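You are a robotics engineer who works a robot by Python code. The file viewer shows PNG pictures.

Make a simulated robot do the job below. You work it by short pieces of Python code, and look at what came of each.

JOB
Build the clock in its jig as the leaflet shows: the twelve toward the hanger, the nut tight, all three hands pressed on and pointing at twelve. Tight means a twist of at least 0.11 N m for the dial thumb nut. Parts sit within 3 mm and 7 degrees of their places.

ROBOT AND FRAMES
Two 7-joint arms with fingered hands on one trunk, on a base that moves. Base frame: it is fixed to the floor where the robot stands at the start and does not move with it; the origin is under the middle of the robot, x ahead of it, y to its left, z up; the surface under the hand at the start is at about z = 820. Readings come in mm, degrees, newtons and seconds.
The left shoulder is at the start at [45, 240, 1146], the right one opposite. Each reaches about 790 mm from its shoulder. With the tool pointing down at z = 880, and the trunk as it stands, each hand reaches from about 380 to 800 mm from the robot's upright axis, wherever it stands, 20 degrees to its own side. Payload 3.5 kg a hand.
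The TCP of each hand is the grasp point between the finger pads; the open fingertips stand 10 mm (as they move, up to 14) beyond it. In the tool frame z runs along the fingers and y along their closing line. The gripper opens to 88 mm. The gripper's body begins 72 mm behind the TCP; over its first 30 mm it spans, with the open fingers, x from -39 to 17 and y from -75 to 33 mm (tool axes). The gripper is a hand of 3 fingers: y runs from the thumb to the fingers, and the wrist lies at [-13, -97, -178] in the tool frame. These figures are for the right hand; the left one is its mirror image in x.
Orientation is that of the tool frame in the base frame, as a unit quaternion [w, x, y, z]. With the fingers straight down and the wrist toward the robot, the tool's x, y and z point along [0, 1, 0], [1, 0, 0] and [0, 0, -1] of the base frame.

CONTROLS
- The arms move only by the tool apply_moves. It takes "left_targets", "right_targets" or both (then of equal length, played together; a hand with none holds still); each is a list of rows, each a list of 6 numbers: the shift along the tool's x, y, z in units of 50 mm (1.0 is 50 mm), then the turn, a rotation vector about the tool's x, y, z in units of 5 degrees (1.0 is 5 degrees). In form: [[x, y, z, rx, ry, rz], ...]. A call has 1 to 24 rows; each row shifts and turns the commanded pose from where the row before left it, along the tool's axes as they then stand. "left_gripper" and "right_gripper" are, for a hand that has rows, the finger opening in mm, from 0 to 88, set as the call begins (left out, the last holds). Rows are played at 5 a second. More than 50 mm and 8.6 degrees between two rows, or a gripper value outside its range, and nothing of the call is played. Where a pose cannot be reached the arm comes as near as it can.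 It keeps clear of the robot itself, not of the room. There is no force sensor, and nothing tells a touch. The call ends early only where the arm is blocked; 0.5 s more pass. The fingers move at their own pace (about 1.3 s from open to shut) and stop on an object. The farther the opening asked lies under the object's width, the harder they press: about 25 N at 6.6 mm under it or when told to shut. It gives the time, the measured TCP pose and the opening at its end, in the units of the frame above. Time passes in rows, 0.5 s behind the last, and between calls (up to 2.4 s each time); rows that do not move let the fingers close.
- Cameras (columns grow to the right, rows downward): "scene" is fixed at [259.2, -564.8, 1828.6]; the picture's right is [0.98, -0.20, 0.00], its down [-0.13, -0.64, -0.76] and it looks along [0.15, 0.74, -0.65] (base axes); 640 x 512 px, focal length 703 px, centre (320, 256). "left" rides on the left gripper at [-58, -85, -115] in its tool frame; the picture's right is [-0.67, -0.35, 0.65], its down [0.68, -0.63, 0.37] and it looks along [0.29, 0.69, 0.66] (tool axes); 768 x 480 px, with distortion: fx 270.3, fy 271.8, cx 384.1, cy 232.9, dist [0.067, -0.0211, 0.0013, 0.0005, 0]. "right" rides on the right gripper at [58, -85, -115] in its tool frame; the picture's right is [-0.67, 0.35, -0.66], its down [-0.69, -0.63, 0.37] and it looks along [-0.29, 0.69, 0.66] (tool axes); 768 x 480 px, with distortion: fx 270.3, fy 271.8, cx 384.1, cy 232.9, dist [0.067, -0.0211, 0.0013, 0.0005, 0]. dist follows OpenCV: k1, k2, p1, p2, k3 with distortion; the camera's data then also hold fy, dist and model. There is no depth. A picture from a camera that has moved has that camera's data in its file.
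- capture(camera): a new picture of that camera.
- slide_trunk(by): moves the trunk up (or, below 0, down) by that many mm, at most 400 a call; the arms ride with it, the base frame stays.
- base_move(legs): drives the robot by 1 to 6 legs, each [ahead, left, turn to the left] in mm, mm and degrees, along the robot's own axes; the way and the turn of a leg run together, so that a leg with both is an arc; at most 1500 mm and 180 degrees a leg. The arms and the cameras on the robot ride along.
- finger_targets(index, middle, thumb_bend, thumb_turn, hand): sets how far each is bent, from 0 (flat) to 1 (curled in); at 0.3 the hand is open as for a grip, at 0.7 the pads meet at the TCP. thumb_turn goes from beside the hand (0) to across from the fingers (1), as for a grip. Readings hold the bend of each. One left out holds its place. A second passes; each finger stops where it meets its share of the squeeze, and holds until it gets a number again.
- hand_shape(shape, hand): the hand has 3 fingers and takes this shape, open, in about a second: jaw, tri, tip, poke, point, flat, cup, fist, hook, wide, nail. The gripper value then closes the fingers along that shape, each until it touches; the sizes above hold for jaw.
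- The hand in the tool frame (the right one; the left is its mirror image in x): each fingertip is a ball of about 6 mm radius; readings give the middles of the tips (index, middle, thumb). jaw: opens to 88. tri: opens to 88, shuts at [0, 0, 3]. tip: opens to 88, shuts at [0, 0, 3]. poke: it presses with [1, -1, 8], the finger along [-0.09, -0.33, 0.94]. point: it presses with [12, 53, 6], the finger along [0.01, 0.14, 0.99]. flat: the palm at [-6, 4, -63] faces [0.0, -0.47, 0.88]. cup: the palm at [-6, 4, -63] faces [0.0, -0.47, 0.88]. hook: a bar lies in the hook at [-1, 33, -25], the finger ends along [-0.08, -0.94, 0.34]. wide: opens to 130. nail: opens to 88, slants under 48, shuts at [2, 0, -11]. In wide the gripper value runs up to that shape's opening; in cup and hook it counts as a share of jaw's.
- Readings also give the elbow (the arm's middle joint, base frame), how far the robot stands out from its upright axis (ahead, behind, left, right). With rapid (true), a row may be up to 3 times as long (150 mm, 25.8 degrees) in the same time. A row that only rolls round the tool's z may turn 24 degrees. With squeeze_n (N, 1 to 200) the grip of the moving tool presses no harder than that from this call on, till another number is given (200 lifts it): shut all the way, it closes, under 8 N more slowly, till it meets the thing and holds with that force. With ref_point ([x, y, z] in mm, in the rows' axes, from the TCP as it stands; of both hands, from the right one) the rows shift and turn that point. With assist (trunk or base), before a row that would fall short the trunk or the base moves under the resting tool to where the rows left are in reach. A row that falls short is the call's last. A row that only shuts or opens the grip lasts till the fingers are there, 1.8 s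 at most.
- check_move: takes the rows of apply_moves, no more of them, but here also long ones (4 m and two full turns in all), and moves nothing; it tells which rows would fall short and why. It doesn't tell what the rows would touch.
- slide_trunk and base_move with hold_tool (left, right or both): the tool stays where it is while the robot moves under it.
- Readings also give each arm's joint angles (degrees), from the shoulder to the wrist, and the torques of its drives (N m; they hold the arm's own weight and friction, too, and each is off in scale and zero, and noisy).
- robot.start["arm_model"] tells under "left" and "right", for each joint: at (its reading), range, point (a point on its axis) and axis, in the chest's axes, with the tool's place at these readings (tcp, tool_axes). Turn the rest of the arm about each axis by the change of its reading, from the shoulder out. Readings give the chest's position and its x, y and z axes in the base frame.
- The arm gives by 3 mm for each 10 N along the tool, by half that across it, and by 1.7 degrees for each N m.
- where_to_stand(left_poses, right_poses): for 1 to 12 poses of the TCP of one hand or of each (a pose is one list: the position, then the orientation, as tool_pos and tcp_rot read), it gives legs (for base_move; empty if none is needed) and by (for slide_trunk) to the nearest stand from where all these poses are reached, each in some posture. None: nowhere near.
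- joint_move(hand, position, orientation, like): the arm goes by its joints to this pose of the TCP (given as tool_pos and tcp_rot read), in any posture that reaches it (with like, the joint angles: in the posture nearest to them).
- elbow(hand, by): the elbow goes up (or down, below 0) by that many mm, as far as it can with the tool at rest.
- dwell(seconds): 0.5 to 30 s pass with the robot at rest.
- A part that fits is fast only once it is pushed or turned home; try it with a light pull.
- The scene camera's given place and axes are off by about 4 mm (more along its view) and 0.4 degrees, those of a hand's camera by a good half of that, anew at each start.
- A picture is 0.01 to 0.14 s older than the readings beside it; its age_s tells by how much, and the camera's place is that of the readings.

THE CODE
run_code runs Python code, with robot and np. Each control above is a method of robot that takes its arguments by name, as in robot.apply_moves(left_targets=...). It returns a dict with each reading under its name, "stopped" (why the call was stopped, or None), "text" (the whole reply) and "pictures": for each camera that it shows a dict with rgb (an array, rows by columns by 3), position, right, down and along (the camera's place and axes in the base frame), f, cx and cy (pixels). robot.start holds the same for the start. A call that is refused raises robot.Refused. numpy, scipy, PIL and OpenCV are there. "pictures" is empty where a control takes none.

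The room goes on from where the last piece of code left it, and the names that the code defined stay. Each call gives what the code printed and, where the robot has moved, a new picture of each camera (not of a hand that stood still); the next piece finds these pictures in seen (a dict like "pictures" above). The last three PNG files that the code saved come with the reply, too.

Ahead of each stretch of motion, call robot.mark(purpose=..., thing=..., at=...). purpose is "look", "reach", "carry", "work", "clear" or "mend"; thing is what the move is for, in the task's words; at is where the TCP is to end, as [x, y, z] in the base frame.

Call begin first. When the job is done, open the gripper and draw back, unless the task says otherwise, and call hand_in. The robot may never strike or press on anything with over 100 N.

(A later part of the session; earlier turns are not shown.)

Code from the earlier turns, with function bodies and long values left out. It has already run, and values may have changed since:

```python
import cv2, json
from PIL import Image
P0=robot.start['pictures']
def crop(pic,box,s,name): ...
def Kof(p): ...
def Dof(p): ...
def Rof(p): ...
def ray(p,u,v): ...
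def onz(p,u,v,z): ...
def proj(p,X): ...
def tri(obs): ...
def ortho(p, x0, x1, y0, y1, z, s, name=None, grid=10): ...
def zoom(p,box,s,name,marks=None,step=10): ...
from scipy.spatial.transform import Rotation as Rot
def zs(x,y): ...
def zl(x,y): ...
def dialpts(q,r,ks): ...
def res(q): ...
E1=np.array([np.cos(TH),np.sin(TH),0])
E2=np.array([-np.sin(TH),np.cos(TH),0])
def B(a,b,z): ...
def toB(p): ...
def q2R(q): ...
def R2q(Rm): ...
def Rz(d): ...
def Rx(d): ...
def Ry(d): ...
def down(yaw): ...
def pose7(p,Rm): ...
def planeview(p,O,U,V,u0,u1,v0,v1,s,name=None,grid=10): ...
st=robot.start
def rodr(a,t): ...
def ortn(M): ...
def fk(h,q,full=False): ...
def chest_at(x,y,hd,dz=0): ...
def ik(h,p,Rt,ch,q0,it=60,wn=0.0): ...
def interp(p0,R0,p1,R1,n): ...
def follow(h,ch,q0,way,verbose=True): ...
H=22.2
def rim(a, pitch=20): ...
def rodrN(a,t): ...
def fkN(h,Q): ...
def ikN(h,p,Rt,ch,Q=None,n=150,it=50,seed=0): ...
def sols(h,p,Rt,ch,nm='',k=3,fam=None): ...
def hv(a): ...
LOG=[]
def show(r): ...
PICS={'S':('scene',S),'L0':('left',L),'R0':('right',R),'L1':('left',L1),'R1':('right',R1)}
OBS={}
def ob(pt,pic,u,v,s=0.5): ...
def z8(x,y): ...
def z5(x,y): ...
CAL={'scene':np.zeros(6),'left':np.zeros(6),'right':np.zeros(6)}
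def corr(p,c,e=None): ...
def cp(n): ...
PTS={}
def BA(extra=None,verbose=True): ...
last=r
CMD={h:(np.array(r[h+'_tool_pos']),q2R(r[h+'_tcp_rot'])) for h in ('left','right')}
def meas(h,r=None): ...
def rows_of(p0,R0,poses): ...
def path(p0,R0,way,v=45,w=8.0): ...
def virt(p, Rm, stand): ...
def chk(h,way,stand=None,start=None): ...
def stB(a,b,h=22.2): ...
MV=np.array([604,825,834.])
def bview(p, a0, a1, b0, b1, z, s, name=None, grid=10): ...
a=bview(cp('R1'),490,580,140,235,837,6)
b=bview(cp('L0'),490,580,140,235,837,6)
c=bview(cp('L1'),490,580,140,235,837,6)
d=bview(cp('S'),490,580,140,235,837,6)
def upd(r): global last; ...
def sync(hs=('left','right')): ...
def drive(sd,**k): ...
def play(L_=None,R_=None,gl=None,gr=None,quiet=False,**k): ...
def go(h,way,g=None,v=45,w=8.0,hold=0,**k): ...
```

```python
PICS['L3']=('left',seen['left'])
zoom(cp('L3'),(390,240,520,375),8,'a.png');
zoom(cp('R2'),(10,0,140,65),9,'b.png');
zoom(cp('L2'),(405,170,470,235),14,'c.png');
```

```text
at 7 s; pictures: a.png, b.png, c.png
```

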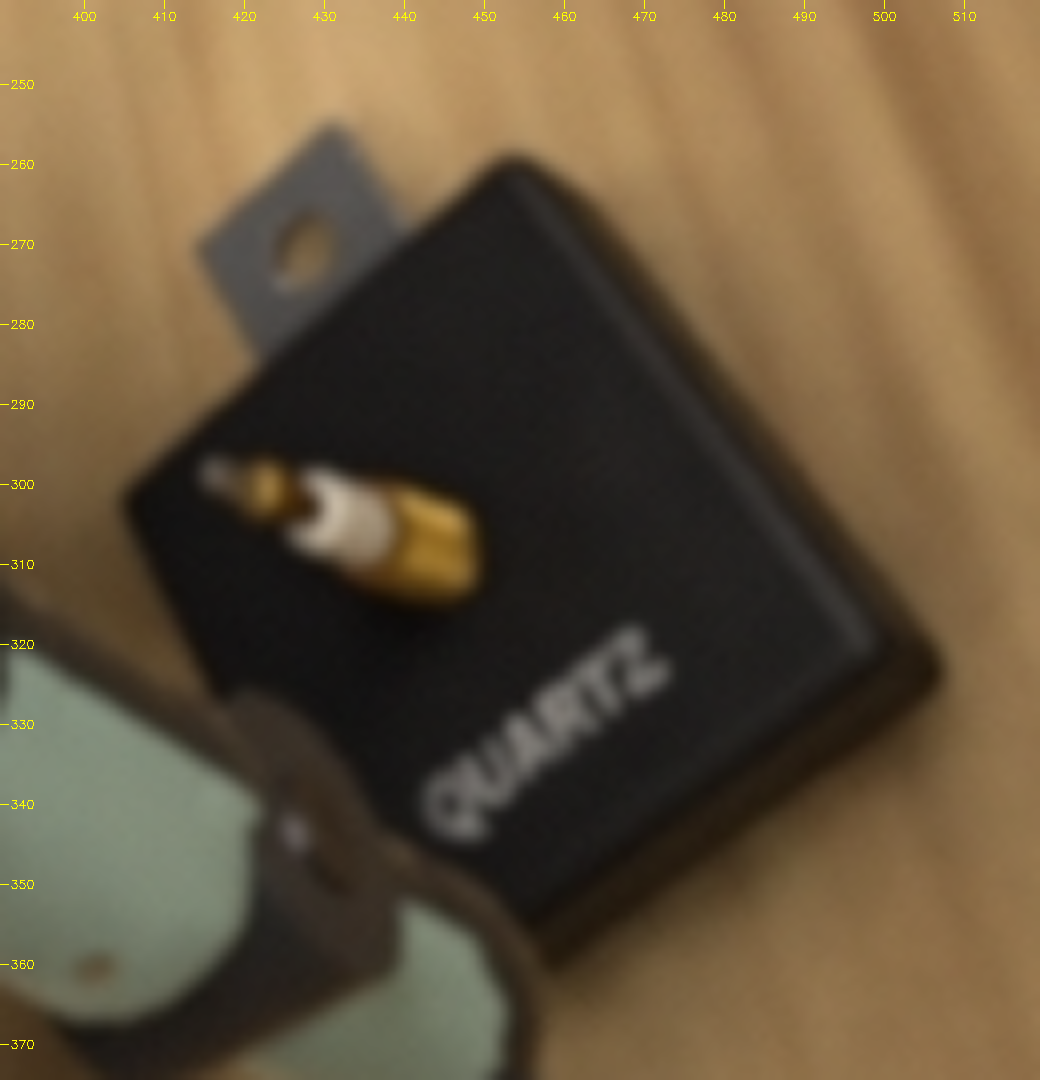

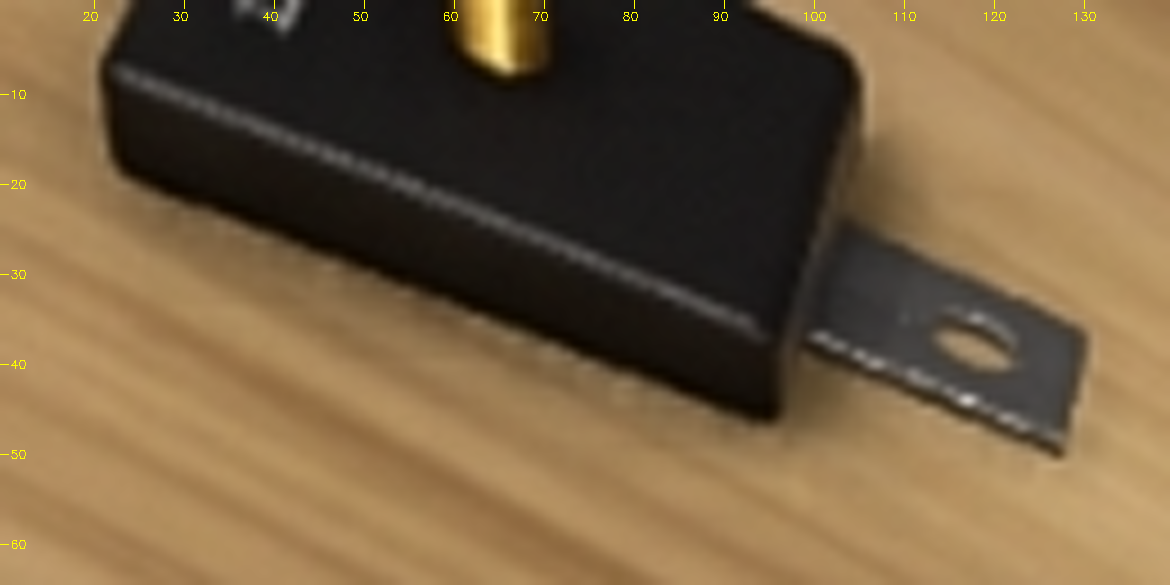

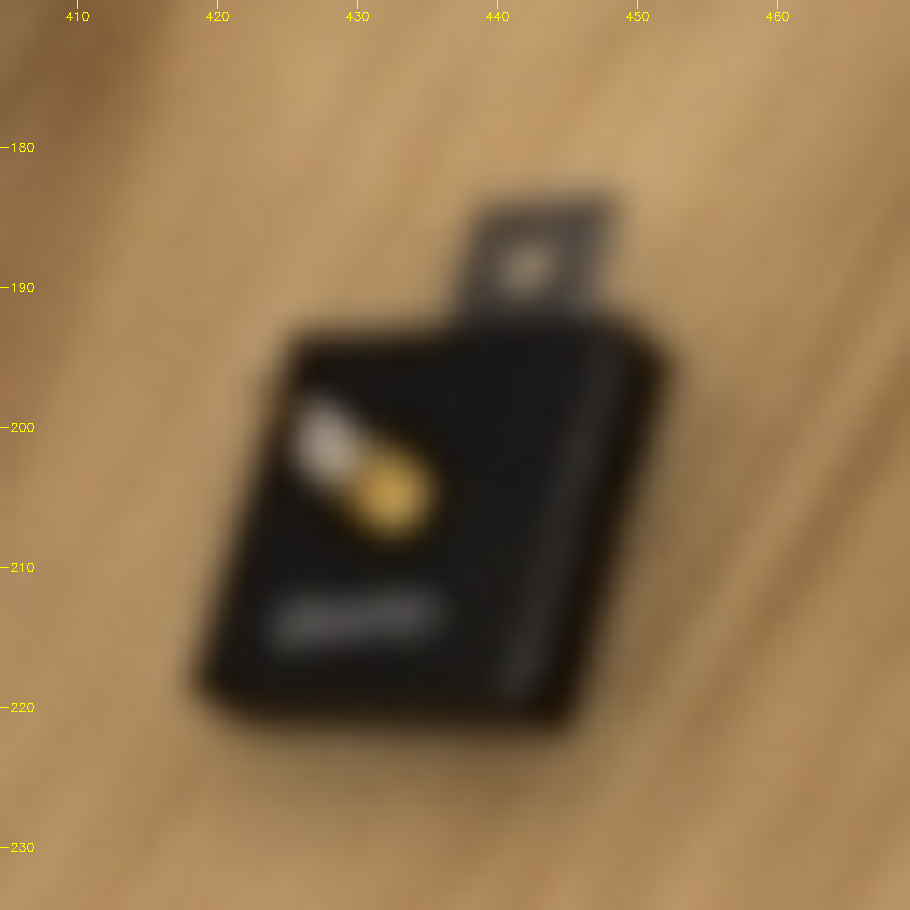

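```python
def rect(p,O,U,V,hw,s):
    n=int(2*hw*s);t=(np.arange(n)+.5)/s-hw;VV,UU=np.meshgrid(t,t,indexing='ij')
    uv=proj(p,np.array(O)+UU.reshape(-1,1)*U+VV.reshape(-1,1)*V)
    if uv[:,0].min()<0 or uv[:,1].min()<0 or uv[:,0].max()>p['rgb'].shape[1]-1 or uv[:,1].max()>p['rgb'].shape[0]-1: return None
    g=p['rgb'].astype(np.float32).mean(2)
    return cv2.remap(g,uv[:,0].reshape(n,n).astype(np.float32),uv[:,1].reshape(n,n).astype(np.float32),cv2.INTER_CUBIC)
def match(ref,X,pic,hw=8,srch=4,s=4,U=E1,V=E2,blur=1.0):
    a=rect(ref,X,U,V,hw,s);b=rect(pic,X,U,V,hw+srch,s)
    if a is None or b is None:return None
    a=cv2.GaussianBlur(a,(0,0),blur*s);b=cv2.GaussianBlur(b,(0,0),blur*s)
    m=cv2.matchTemplate(b,a,cv2.TM_CCOEFF_NORMED);i,j=np.unravel_index(m.argmax(),m.shape)
    if i in(0,m.shape[0]-1) or j in(0,m.shape[1]-1):return None
    di=.5*(m[i-1,j]-m[i+1,j])/(m[i-1,j]-2*m[i,j]+m[i+1,j]);dj=.5*(m[i,j-1]-m[i,j+1])/(m[i,j-1]-2*m[i,j]+m[i,j+1])
    d=np.array([j+dj,i+di])/s-srch
    return proj(pic,X+d[0]*U+d[1]*V)[0],float(m.max()),d
def auto(keys,refn,picn,thr=0.85,**k):
    for key in keys:
        if refn not in OBS[key]:continue
        Xr=onz(cp(refn),*OBS[key][refn][:2],PTS[key][2]);m=match(cp(refn),Xr,cp(picn),**k)
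        if m and m[1]>thr: ob(key,picn,*m[0],0.4);print(key,picn,m[2],round(m[1],2),end='; ')
    print()
nk=['n%d'%k for k in range(1,13)]+['dial c']
for pn in ('L2','R2','L3'): auto(nk,'L0',pn,0.75,hw=7,srch=3)
for pn in ('R2','S2'): auto(['sFL','sFR','sNL','sNR'],'R1',pn,0.6,hw=5,srch=3)
ob('hang hole','L3',427.4,270.3,.7);ob('hang hole','R2',117.8,37.4,.7);ob('hang hole','L2',442,188.5,.7);ob('hang hole','R1',236,15.3,.7)
ob('hang c1','L3',431.3,254.3,.7);ob('hang c1','R2',127.5,49,.7);ob('hang c1','L2',448.3,183.3,.7);ob('hang c1','R1',240,23,.7)
ob('hang c2','L3',413.5,270.7,.7);ob('hang c2','R2',130.3,36.7,.7);ob('hang c2','L2',438.4,184,.7);ob('hang c2','R1',244.6,17.8,.7)
ob('shaft tip','L3',416.3,298.7,.5)
s_=BA()
for k in ['hang hole','hang c1','hang c2','shaft tip','shaft base','dial c','sFR','sNL','pFL','tray c3','n12']: v=PTS[k];print('%-16s'%k,v,toB(v)[:2],{n:round(float(np.linalg.norm(proj(cp(n),v)[0]-o[:2])),1) for n,o in OBS[k].items()})
def overlay(p,curves,box,s,name=None,col=(0,255,0)):
    im=zoom(p,box,s,None)
    for c in curves:
        uv=(proj(p,np.array(c))-[box[0],box[1]]+.5)*s-.5
        cv2.polylines(im,[np.round(uv*16).astype(np.int32)],False,col,1,cv2.LINE_AA,4)
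    if name:Image.fromarray(im).save(name)
    return im
def circ(c,r,Rm=np.eye(3),n=48):
    t=np.linspace(0,2*np.pi,n);return np.array(c)+(np.c_[np.cos(t),np.sin(t),0*t]*r)@Rm.T
def seg(a,b,n=8): return np.linspace(np.array(a,float),np.array(b,float),n)
def mvmodel(c,Rm,w=28,hgt=16):
    cs=[np.array([a*w,b*w,0]) for a,b in [(1,1),(1,-1),(-1,-1),(-1,1)]];out=[]
    for i in range(4):
        out+=[seg(cs[i],cs[i-1]),seg(cs[i]+[0,0,hgt],cs[i-1]+[0,0,hgt]),seg(cs[i],cs[i]+[0,0,hgt])]
    out+=[circ([0,0,hgt],4),seg([0,0,hgt],[0,0,hgt+36])]
    return [np.array(c)+o@Rm.T for o in out]
def hcat(ims,name=None):
    Hh=max(i.shape[0] for i in ims);o=np.hstack([np.pad(i,((0,Hh-i.shape[0]),(0,4),(0,0))) for i in ims])
    if name:Image.fromarray(o).save(name)
    return o
c=PTS['shaft tip'].copy();c[2]=823;d=PTS['hang hole']-c;yaw=np.degrees(np.arctan2(d[1],d[0]));print(c,yaw)
m=mvmodel(c,Rz(yaw))
overlay(cp('L3'),m,(390,240,520,375),8,'a.png');overlay(cp('R2'),m,(10,0,140,65),9,'b.png');
```

```text
n1 L2 [2.7  0.58] 0.98; n2 L2 [2.85 0.56] 0.97; n3 L2 [2.59 0.54] 0.97; n5 L2 [2.87 0.45] 0.96; n6 L2 [2.62 0.7 ] 0.96; n8 L2 [2.76 0.18] 0.94; n9 L2 [2.77 0.15] 0.95; n10 L2 [2.71 0.07] 0.88; n12 L2 [2.72 0.32] 0.88; dial c L2 [2.8 0.5] 0.96; 
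n5 R2 [0.74 0.91] 0.86; n6 R2 [0.64 1.  ] 0.87; 


sFL S2 [0.77 2.07] 0.8; sFR S2 [-0.66 -0.52] 0.79; 
rms 0.3946343563730495 {'scene': array([-0.9 , -1.19, -1.36, -0.08,  0.24, -0.13]), 'left': array([-1.53,  0.69,  0.31,  0.12, -0.07,  0.1 ]), 'right': array([ 1.36,  1.5 ,  4.86, -0.12,  0.12,  0.06])}
hang hole        [636.07 794.07 824.79] [888.95 494.88] {'L3': 0.1, 'R2': 0.0, 'L2': 0.1, 'R1': 0.1}
hang c1          [634.41 779.7  824.15] [881.99 482.2 ] {'L3': 0.1, 'R2': 0.4, 'L2': 0.2, 'R1': 0.6}
hang c2          [651.02 793.69 824.3 ] [902.65 488.88] {'L3': 0.2, 'R2': 0.4, 'L2': 0.4, 'R1': 0.3}
shaft tip        [609.62 826.57 871.52] [876.75 534.96] {'S': 0.2, 'L0': 0.2, 'L1': 0.7, 'L3': 0.0}
shaft base       [608.86 826.11 836.66] [875.86 534.82] {'S': 0.4, 'L0': 0.4, 'L1': 0.1}
dial c           [404.95 700.18 844.58] [639.48 495.27] {'S': 0.2, 'L0': 0.0, 'L1': 0.1, 'R1': 0.1, 'L2': 0.0}
sFR              [514.57 338.24 830.1 ] [604.22 118.74] {'L0': 0.1, 'R1': 0.2, 'S': 0.4, 'R0': 0.1, 'S2': 0.2}
sNL              [340.69 412.43 830.41] [471.26 253.13] {'L0': 0.3, 'R1': 0.4, 'L1': 0.7, 'S': 0.8}
pFL              [455.29 440.12 844.72] [587.84 235.47] {'R1': 0.3, 'L1': 0.2, 'L0': 0.2}
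tray c3          [574.98 262.15 824.95] [631.4   25.46] {'L0': 0.5, 'R0': 0.4}
n12              [360.64 741.03 844.65] [613.89 549.83] {'S': 0.1, 'L0': 0.0, 'L1': 0.2, 'L2': 0.1}
[609.62 826.57 823.  ] -50.86548342553922
at 7 s; pictures: a.png, b.png
```

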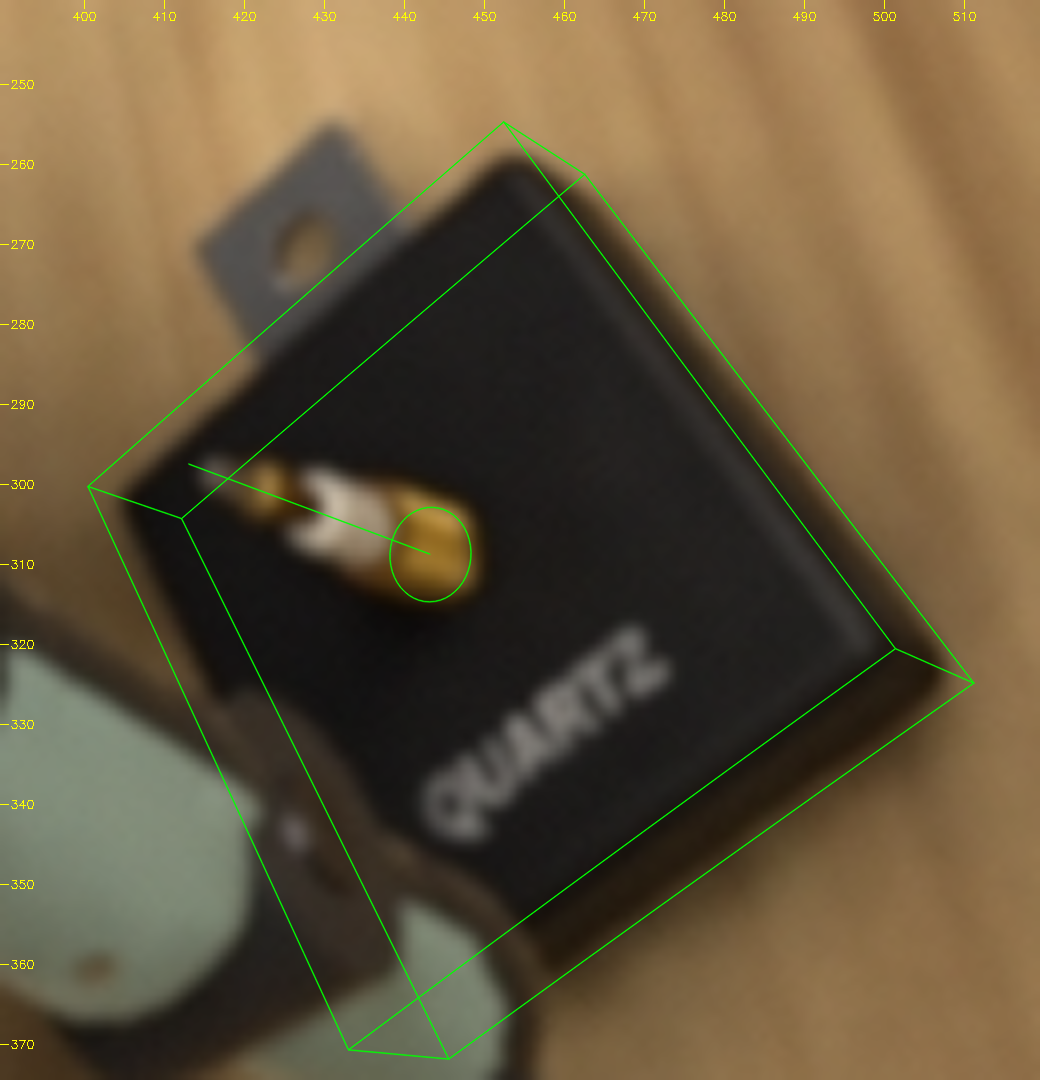

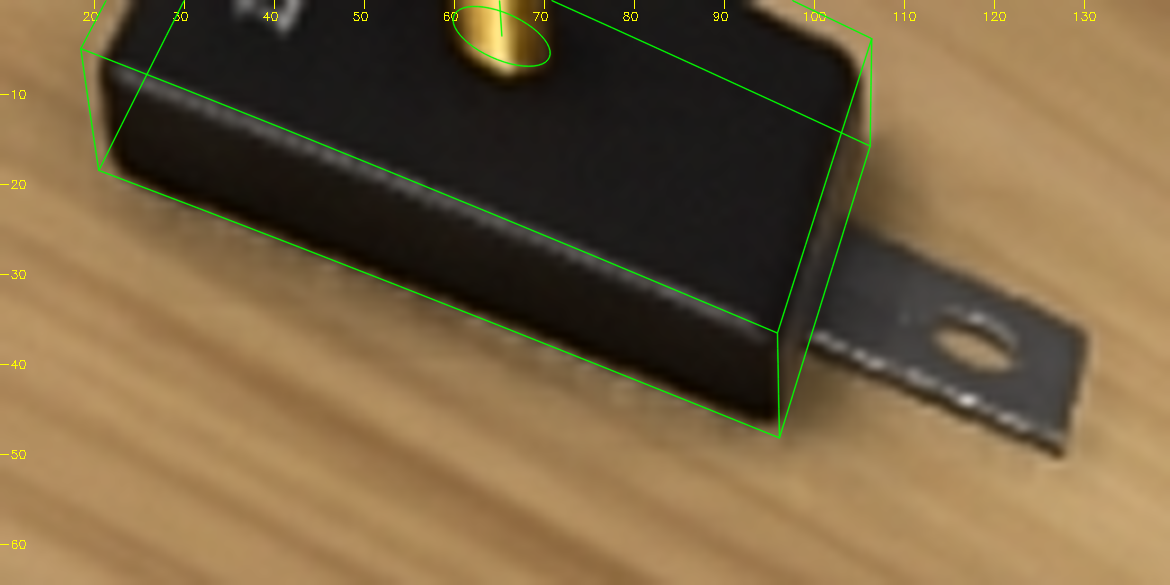

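```python
def ball(p,c,r=6):
    d=c-p['position'];d/=np.linalg.norm(d);a=np.cross(d,[0,0,1.]);a/=np.linalg.norm(a);return circ(c,r,np.c_[a,np.cross(d,a),d])
def tipsW(h,r=None):
    p,Rm=meas(h,r);return np.array((r or last)[h+'_fingertips'])@Rm.T+p
def rawcp(cam,p): return corr(p,CAL[cam])
p=rawcp('left',PICS['L3'][1]);a=overlay(p,[ball(p,c) for c in tipsW('left')],(330,190,410,270),7);b=overlay(p,[ball(p,c) for c in tipsW('left')],(390,320,470,400),7)
p=rawcp('right',PICS['R0'][1]);c_=overlay(p,[ball(p,c) for c in tipsW('right',st)],(360,190,440,270),7);d=overlay(p,[ball(p,c) for c in tipsW('right',st)],(290,330,370,410),7)
Image.fromarray(np.vstack([hcat([a,b]),hcat([c_,d])])).save('a.png')
```

```text
at 7 s; pictures: a.png
```

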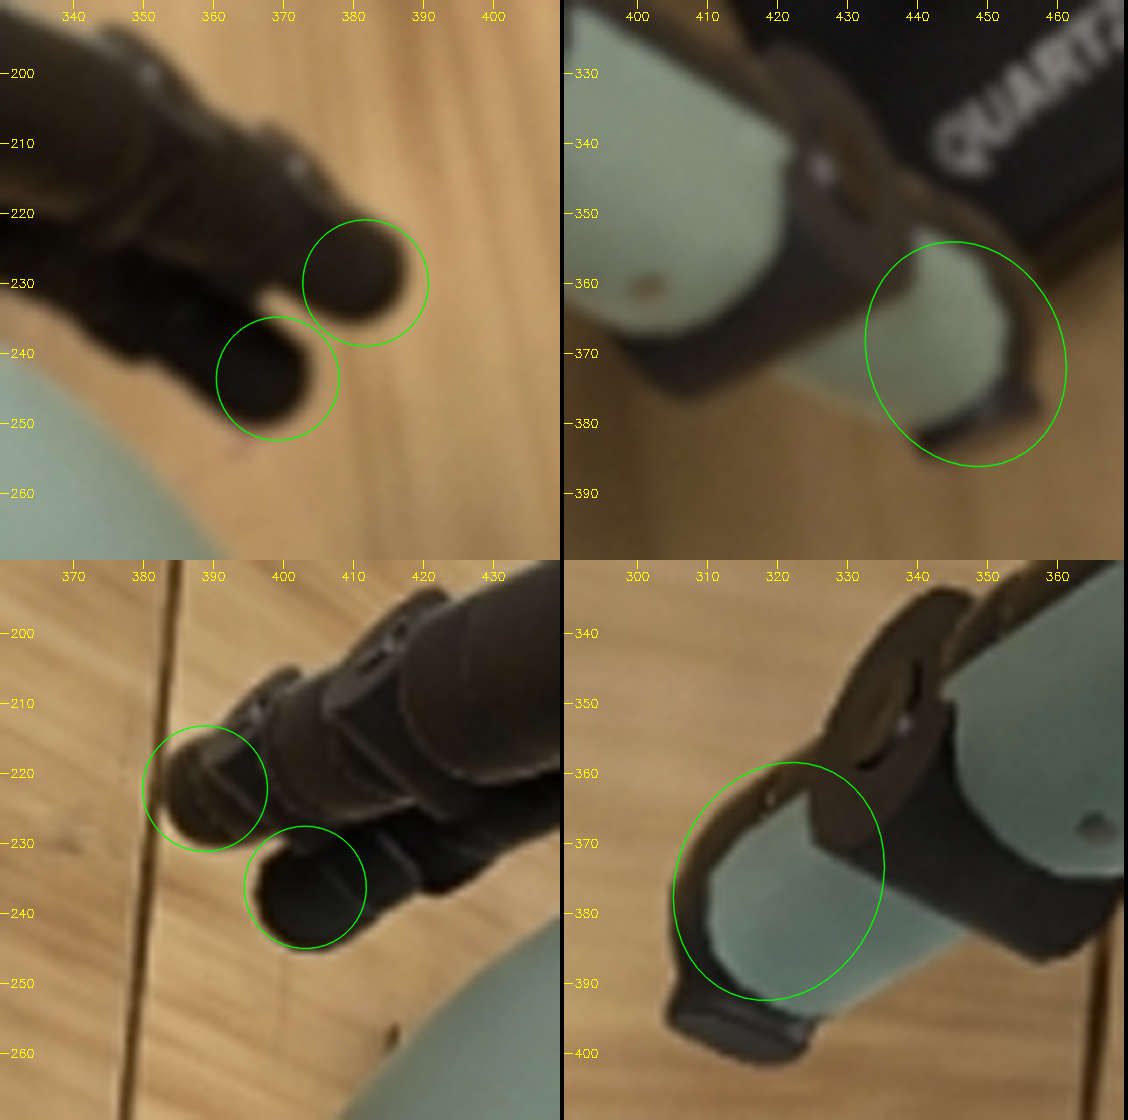

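```python
robot.mark(purpose='reach',thing='clock movement',at=[609.5,826.5,837])
sync(['left'])
Rg=down(-50.9)
r=go('left',[([609.3,826.6,865],Rg,20),([609.3,826.6,837.2],Rg,12)])
PICS['L4']=('left',robot.capture(camera='left')['pictures']['left'])
overlay(cp('L4'),m+[ball(cp('L4'),c) for c in tipsW('left')],(340,180,560,420),4,'a.png');
```

```text
t 8.9 chest [3.5, 404.8, 1147.9]
left [611.2 827.4 835.8] B [878.52 535.13 835.8 ] err [ 1.9  0.8 -1.4] rot err [ 0.25 -0.03  0.42] w 77.5 
   q [60.3, 47.2, -21.9, 29.7, 112.4, -85.9, -48.3] el [286.8, 808.8, 1056.4] tips [[-4.9, 44.5, 2.8], [8.6, 45.0, 3.6], [0.0, -46.5, 3.3]]
at 9 s; pictures: scene, left, a.png
```

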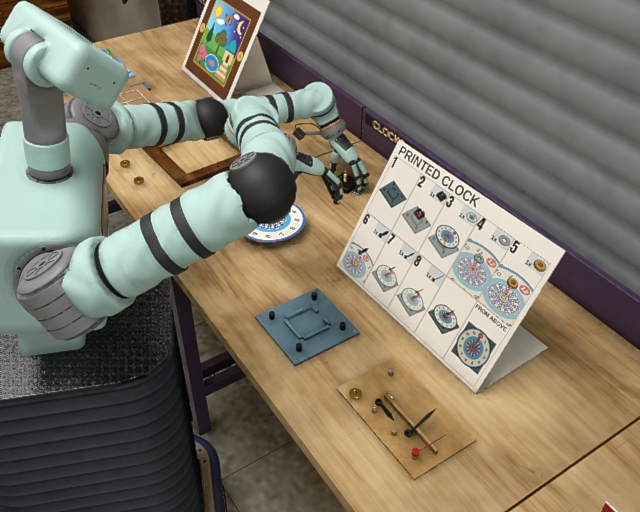

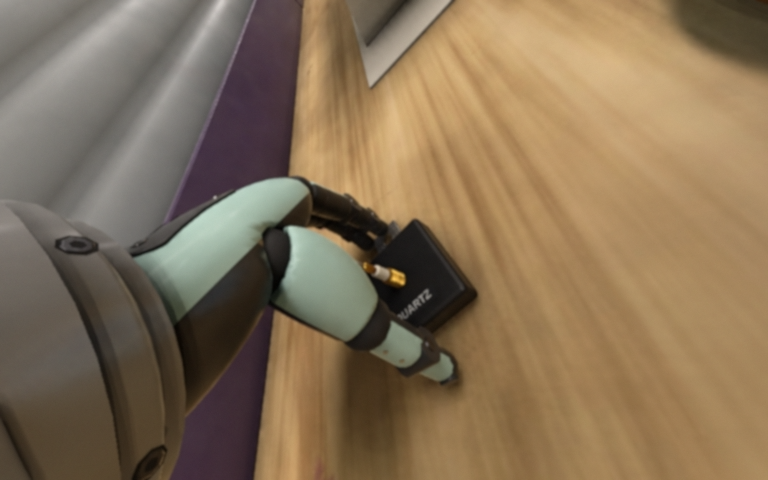

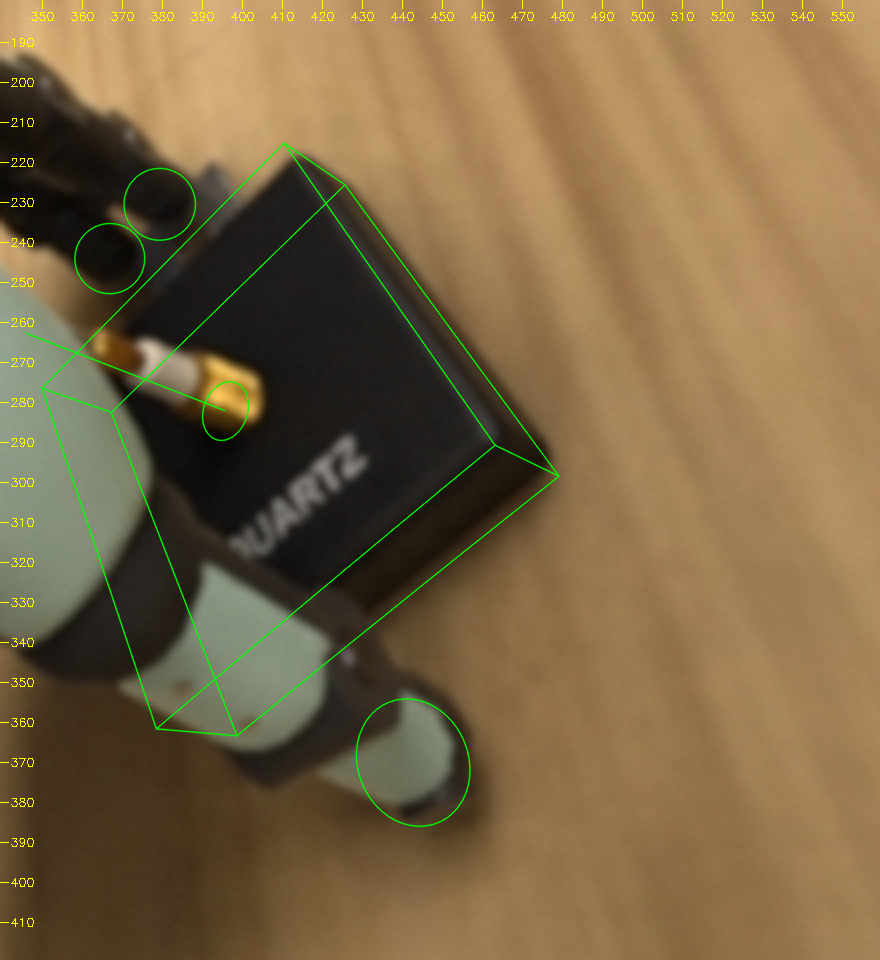

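```python
c_=robot.capture(camera='left');print(c_.keys());print(c_['text'])
print(PICS['L4'][1]['position'],seen['left']['position'],c_['pictures']['left']['position'])
def toolfrom(pic,h):
    sx=-1 if h=='left' else 1
    return None
p,Rm=meas('left',st);Rc=Rof(P0['left']);print('mount L',Rm.T@(P0['left']['position']-p),Rc@Rm)
p,Rm=meas('right',st);Rc=Rof(P0['right']);print('mount R',Rm.T@(P0['right']['position']-p),Rc@Rm)
```

```text
dict_keys(['stopped', 'text', 'taken', 'pictures'])
taken
[511.6 854.1 949.3] [511.6 854.1 949.3] [511.6 854.1 949.3]
mount L [ -61.28  -83.75 -114.03] [[-0.67 -0.35  0.66]
 [ 0.69 -0.63  0.36]
 [ 0.29  0.69  0.66]]
mount R [  58.56  -85.66 -115.6 ] [[-0.67  0.35 -0.66]
 [-0.69 -0.63  0.36]
 [-0.29  0.69  0.66]]
at 9 s; pictures: none, as the robot has not moved
```

```python
for rr in LOG:
    print(rr['t'],list(rr['pictures']))
for h,rr,pn in [('left',st,'L0'),('left',LOG[0],'L1'),('left',LOG[1],'L2'),('left',LOG[2],'L3'),('left',LOG[3],'L4'),('right',st,'R0'),('right',LOG[0],'R1'),('right',LOG[1],'R2')]:
    p,Rm=meas(h,rr);pc=PICS[pn][1];M=Rof(pc)@Rm
    print(pn,Rm.T@(pc['position']-p),np.degrees(Rot.from_matrix(M).as_rotvec()),pc['age_s'])
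```

```text
2.2 []
4.7 []
7.4 []
8.9 []
L0 [ -61.28  -83.75 -114.03] [ 41.58  46.76 130.79] 0.031
L1 [ -58.36  -85.91 -114.68] [ 41.8   46.91 130.85] 0.024
L2 [ -58.85  -84.13 -114.53] [ 41.7   46.93 130.92] 0.047
L3 [ -58.1   -83.62 -113.49] [ 41.86  46.93 130.73] 0.034
L4 [ -59.48  -84.32 -113.43] [ 41.7   46.92 130.86] 0.018
R0 [  58.56  -85.66 -115.6 ] [  41.66  -46.75 -130.77] 0.051
R1 [  58.07  -85.22 -116.22] [  41.58  -46.7  -130.87] 0.045
R2 [  59.58  -85.1  -114.83] [  41.68  -46.76 -130.8 ] 0.033
at 9 s; pictures: none, as the robot has not moved
```

```python
robot.mark(purpose='reach',thing='clock movement',at=[609.5,826.5,837])
p,Rm=CMD['left']
r=go('left',[(p+[-0.8,-0.6,1.5],Rm)],g=40,hold=4,squeeze_n=14)
PICS['L5']=('left',robot.capture(camera='left')['pictures']['left'])
if 48<r['left_gripper_width']<60:
    robot.mark(purpose='carry',thing='clock movement',at=[430,372,846])
    p,Rm=CMD['left']
    r=go('left',[(p+[-2,0,12],Rm,8),(p+[-50,-20,75],Rm,35)])
    PICS['L6']=('left',robot.capture(camera='left')['pictures']['left'])
    hcat([zoom(cp(n),(340,180,500,380),4,None) for n in ('L5','L6')],'a.png')
```

```text
t 11.0 chest [3.7, 404.7, 1147.9]
left [610.  826.6 837.8] B [877.1  534.84 837.8 ] err [ 1.5  0.6 -0.9] rot err [ 0.11  0.04 -0.2 ] w 50.8 
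   q [60.2, 47.5, -21.8, 30.5, 112.7, -86.7, -47.9] el [285.5, 808.8, 1054.1] tips [[-4.9, 30.7, 3.7], [9.7, 31.2, 2.9], [0.0, -33.0, 2.7]]
t 13.0 chest [3.3, 405.0, 1147.9]
left [557.9 806.6 913. ] B [821.31 536.01 913.  ] err [-0.6  0.6 -0.7] rot err [ 0.15 -0.07  0.05] w 50.8 
   q [46.4, 61.9, -19.2, 68.9, 118.2, -89.0, -23.0] el [217.9, 877.4, 1057.0] tips [[-4.9, 30.7, 3.7], [9.7, 31.2, 2.9], [0.0, -33.0, 2.7]]
at 13 s; pictures: scene, left, a.png
```

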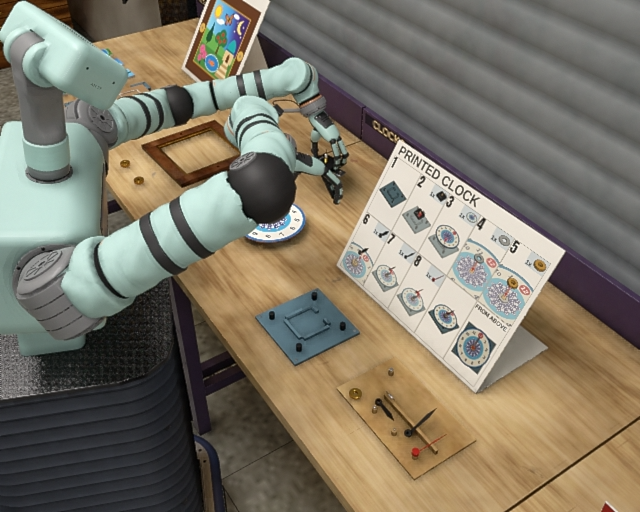

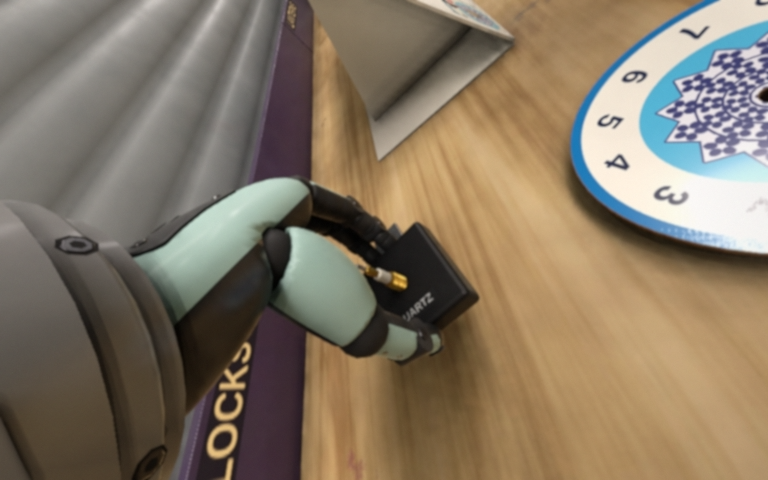

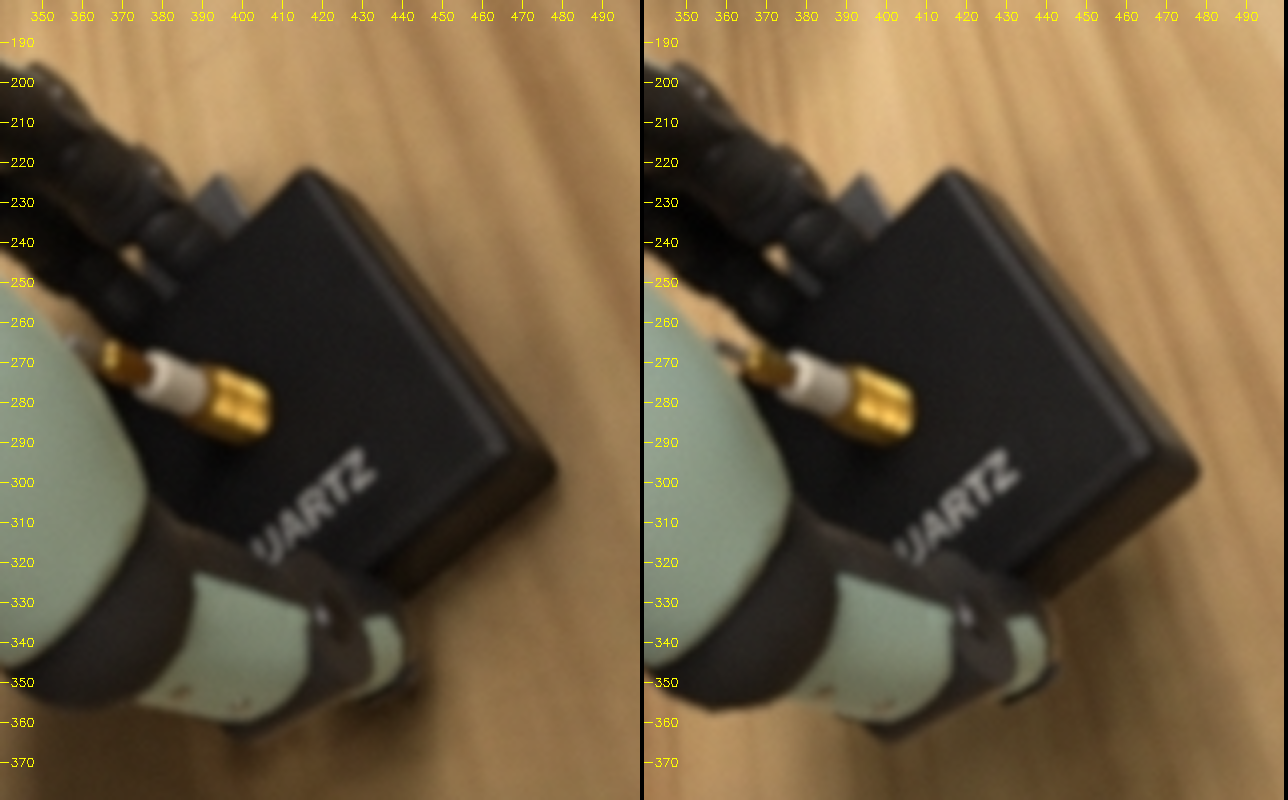

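```python
JIG=B(538,186,850);DIAL=PTS['dial c'].copy()
for sd in [stB(60,200),stB(100,215)]:
    ch=chest_at(*sd);print('stand',toB([sd[0],sd[1],0]))
    for y in (-120,-90,-60,-30,0,30,60,90,120): sols('right',JIG,down(H+y),ch,'R jig%d'%y,fam=lambda Q:Q[:,5]>0)
    for y in (-90,0,90): sols('right',B(540,-120,835),down(H+y),ch,'R tray%d'%y,fam=lambda Q:Q[:,5]>0)
    sols('left',JIG,down(H),ch,'L jig',fam=lambda Q:Q[:,5]<0)
a=zoom(cp('L4'),(648,0,768,90),6,None);b=zoom(cp('L3'),(648,80,768,200),6,None)
hcat([a,b],'a.png')
im=(255*(PICS['R1'][1]['rgb']/255.)**0.5).astype(np.uint8);zoom({'rgb':im},(0,40,180,120),7,'b.png');
```

```text
stand [ 60. 200.   0.]
R jig-120 35 [  98    6 -100   50 -123  132  -48] mar 29 elB [ 421   57 1129] elz 1089..1187
R jig-90  29 [ 104    9 -106   67 -123  118  -55] mar 32 elB [ 425   49 1161] elz 1102..1226
R jig-60  26 [ 109   14 -111   84 -127  102  -60] mar 36 elB [ 427   34 1193] elz 1056..1259
R jig-30  29 [ 113   19 -117   98 -134   84  -64] mar 30 elB [ 427   13 1223] elz 910..1266
R jig0    39 [ 117   24 -125  107 -145   61  -67] mar 19 elB [ 423   -8 1250] elz 876..1269
R jig30   25 [ 28 -12 -13 107 142 111 135] mar 11 elB [232  43 875] elz 875..1275
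R jig60   54 [ 102   42 -113  103 -124   22 -141] mar 31 elB [ 422 -119 1202] elz 884..1264
R jig90   30 [  63   36  -55   90 -116   74  124] mar 48 elB [ 382 -144 1021] elz 906..1263
R jig120  38 [ 81  34 -78  74 -83  76  83] mar 57 elB [ 420 -108 1093] elz 939..1235
R tray-90 34 [  99   57 -118  100 -133   98  -53] mar 29 elB [ 390 -191 1201] elz 890..1258
R tray0   18 [ 26  -6  31 116 143 115 117] mar 17 elB [229 -13 863] elz 856..1201
R tray90  54 [  41   63  -33   82 -102   91   76] mar 62 elB [ 274 -281 1038] elz 917..1228
L jig     41 [  59   21  -59  103   59 -118  115] mar 41 elB [375 474 977] elz 884..1293
stand [100. 215.   0.]
R jig-120 37 [  99   14 -100   69 -116  126  -33] mar 37 elB [ 471   36 1146] elz 1081..1230
R jig-90  27 [ 103   15 -104   81 -124  119  -46] mar 38 elB [ 471   38 1168] elz 1101..1256
R jig-60  26 [ 109   17 -110   96 -130  105  -53] mar 34 elB [ 470   33 1199] elz 1060..1270
R jig-30  26 [ 116   20 -118  108 -136   85  -56] mar 28 elB [ 464   27 1237] elz 1045..1277
R jig0    30 [ 123   22 -129  116 -149   62  -55] mar 15 elB [ 454   23 1272] elz 862..1272
R jig30   16 [ 21 -12 -16 117 138 116 131] mar 11 elB [237  54 862] elz 862..1227
R jig60   55 [ 101   47 -113  113 -141   27 -129] mar 23 elB [ 454 -128 1202] elz 867..1277
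R jig90   31 [  59   41  -56  102 -118   71  132] mar 40 elB [ 407 -160 1020] elz 885..1279
R jig120  39 [  68   37  -63   88 -102   84   90] mar 56 elB [ 434 -127 1045] elz 911..1259
R tray-90 28 [  99   62 -119  110 -137   98  -48] mar 27 elB [ 412 -200 1207] elz 1046..1264
R tray0   16 [ 23  -9  36 123 142 120 108] mar 14 elB [251  15 858] elz 848..1164
R tray90  47 [  30   66  -25   90 -102   92   77] mar 54 elB [ 274 -284 1035] elz 922..1236
L jig     41 [  58   19  -62  108   62 -127  124] mar 36 elB [410 478 968] elz 874..1300
at 13 s; pictures: a.png, b.png
```

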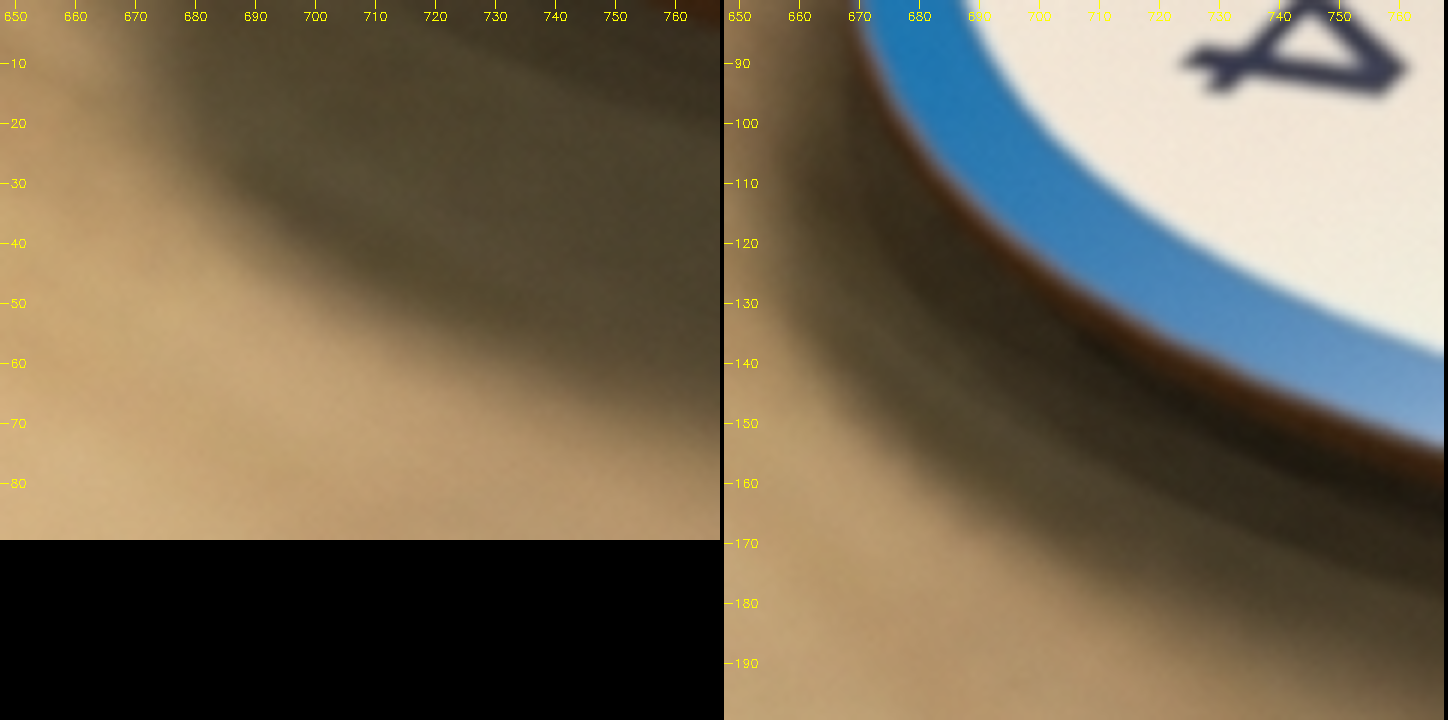

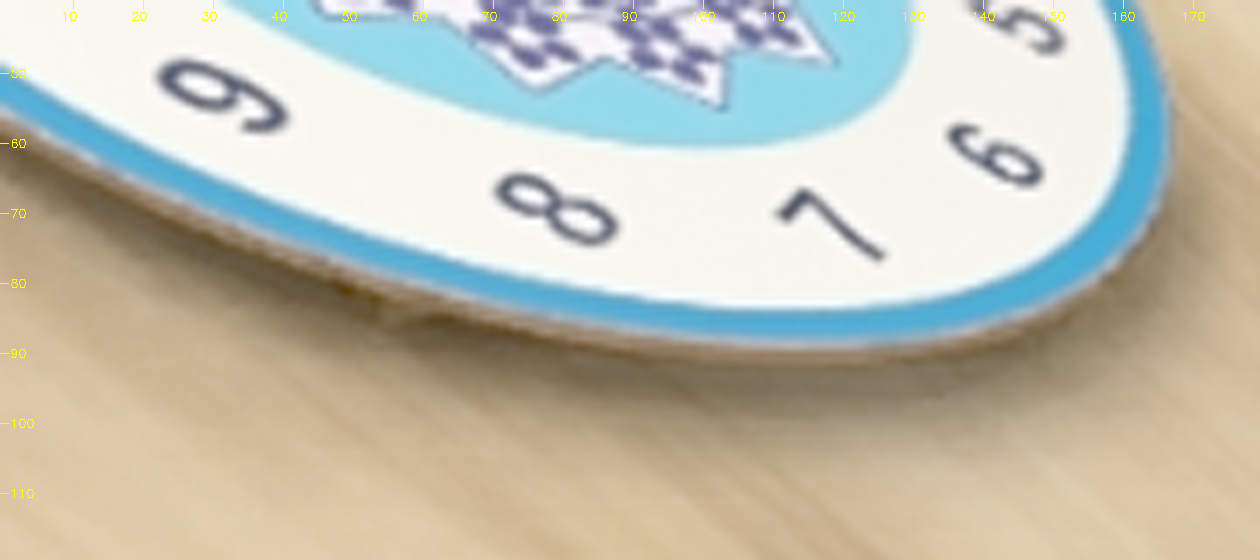

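```python
print('stand corner',toB(onz(cp('R1'),55,86.5,822))-toB(DIAL))
robot.mark(purpose='carry',thing='clock movement',at=list(B(538,186,875)))
drive(stB(75,205))
print(toB(CMD['left'][0]),toB(CMD['right'][0]))
RV=(B(500,10,950),down(H+25))
chk('left',[(B(560,400,905),down(H-18)),(B(538,186,875),down(H))])
chk('right',[RV])
```

```text
stand corner [-54.21 -44.72 -22.58]
t 15.2 stopped None base [-8.9, 216.6, 22.0] chest [4.2, 226.2, 1149.4]
left [370.8, 805.8, 913.2] yaw -29.2 z [ 0.  0. -1.] w 50.8 q [46.3, 61.9, -19.2, 68.9, 118.2, -89.0, -23.1] el [27.9, 745.6, 1053.6]
right [398.2, 445.7, 1061.0] yaw 22.0 z [-0. -0. -1.] w 87.7 q [123.8, 33.2, -89.8, 104.3, -129.9, 93.0, -107.2] el [395.2, 128.2, 1312.3]
[647.78 605.96 913.2 ] [ 537.09  262.2  1061.  ]
left hand would fall short: row 2 (row 2: the arm would meet the other arm; short by 91.0 mm and 7.0 degrees; another posture of the arm reaches the last pose; with assist the robot looks for a place from which the rows are in reach)
left fingertips at the last pose, as now bent (base frame): [[457.0, 383.0, 869.0], [452.0, 396.0, 869.0], [396.0, 364.0, 869.0]]
every row is in reach
right fingertips at the last pose, as now bent (base frame): [[487.0, 237.0, 950.0], [498.0, 228.0, 949.0], [423.0, 161.0, 950.0]]
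at 15 s; pictures: scene, right, left
```

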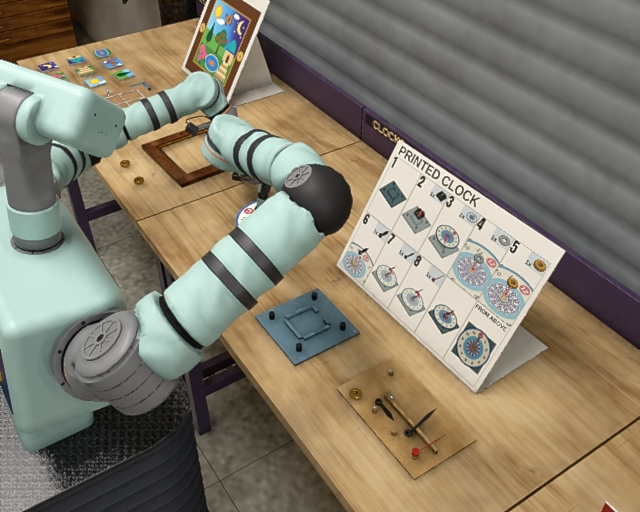

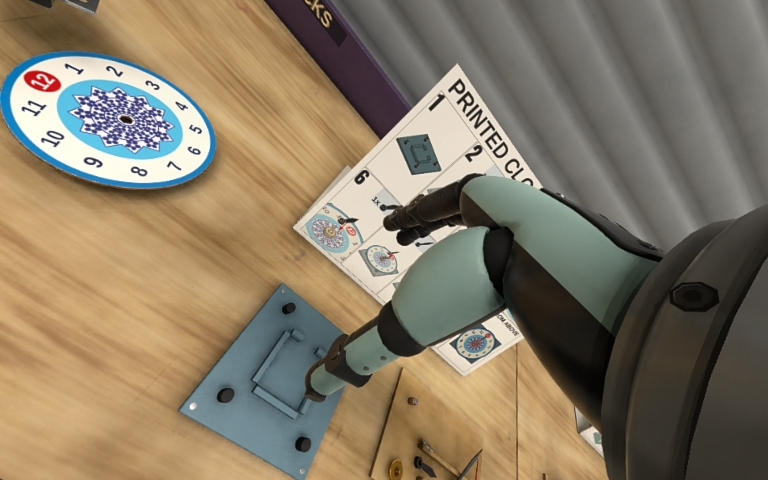

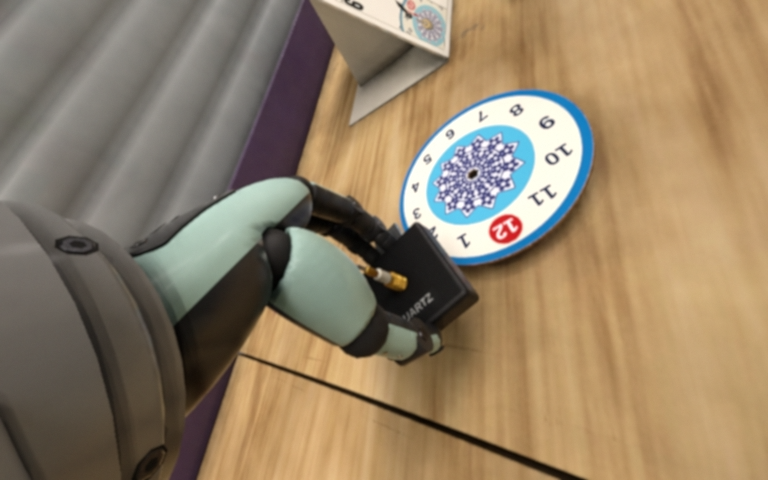

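```python
PICS['R3']=('right',seen['right']);PICS['L7']=('left',seen['left'])
def rd(rel): return down(H+rel)
pr=path(*CMD['right'],[(B(595,-60,935),rd(90))],v=30)
pl=path(*CMD['left'],[(B(600,520,910),rd(-40)),(B(545,330,895),rd(-15)),(B(538,186,868),rd(0))],v=36)
print(len(pr),len(pl))
n=max(len(pr),len(pl));pr+=[pr[-1]]*(n-len(pr));pl+=[pl[-1]]*(n-len(pl))
print(robot.check_move(left_targets=rows_of(*CMD['left'],pl),right_targets=rows_of(*CMD['right'],pr))['text'])
```

```text
12 14
right hand would fall short: row 7, 8, 9, 10, 11, 12 (row 7: joint 7 at its end (1 is at the shoulder); short by 7.0 mm and 2.0 degrees; another posture of the arm reaches the last pose; with assist the robot looks for a place from which the rows are in reach)
left fingertips at the last pose, as now bent (base frame): [[456.0, 383.0, 862.0], [452.0, 396.0, 862.0], [396.0, 364.0, 862.0]]
right fingertips at the last pose, as now bent (base frame): [[549.0, 213.0, 935.0], [561.0, 219.0, 934.0], [591.0, 123.0, 936.0]]
at 15 s; pictures: scene
```

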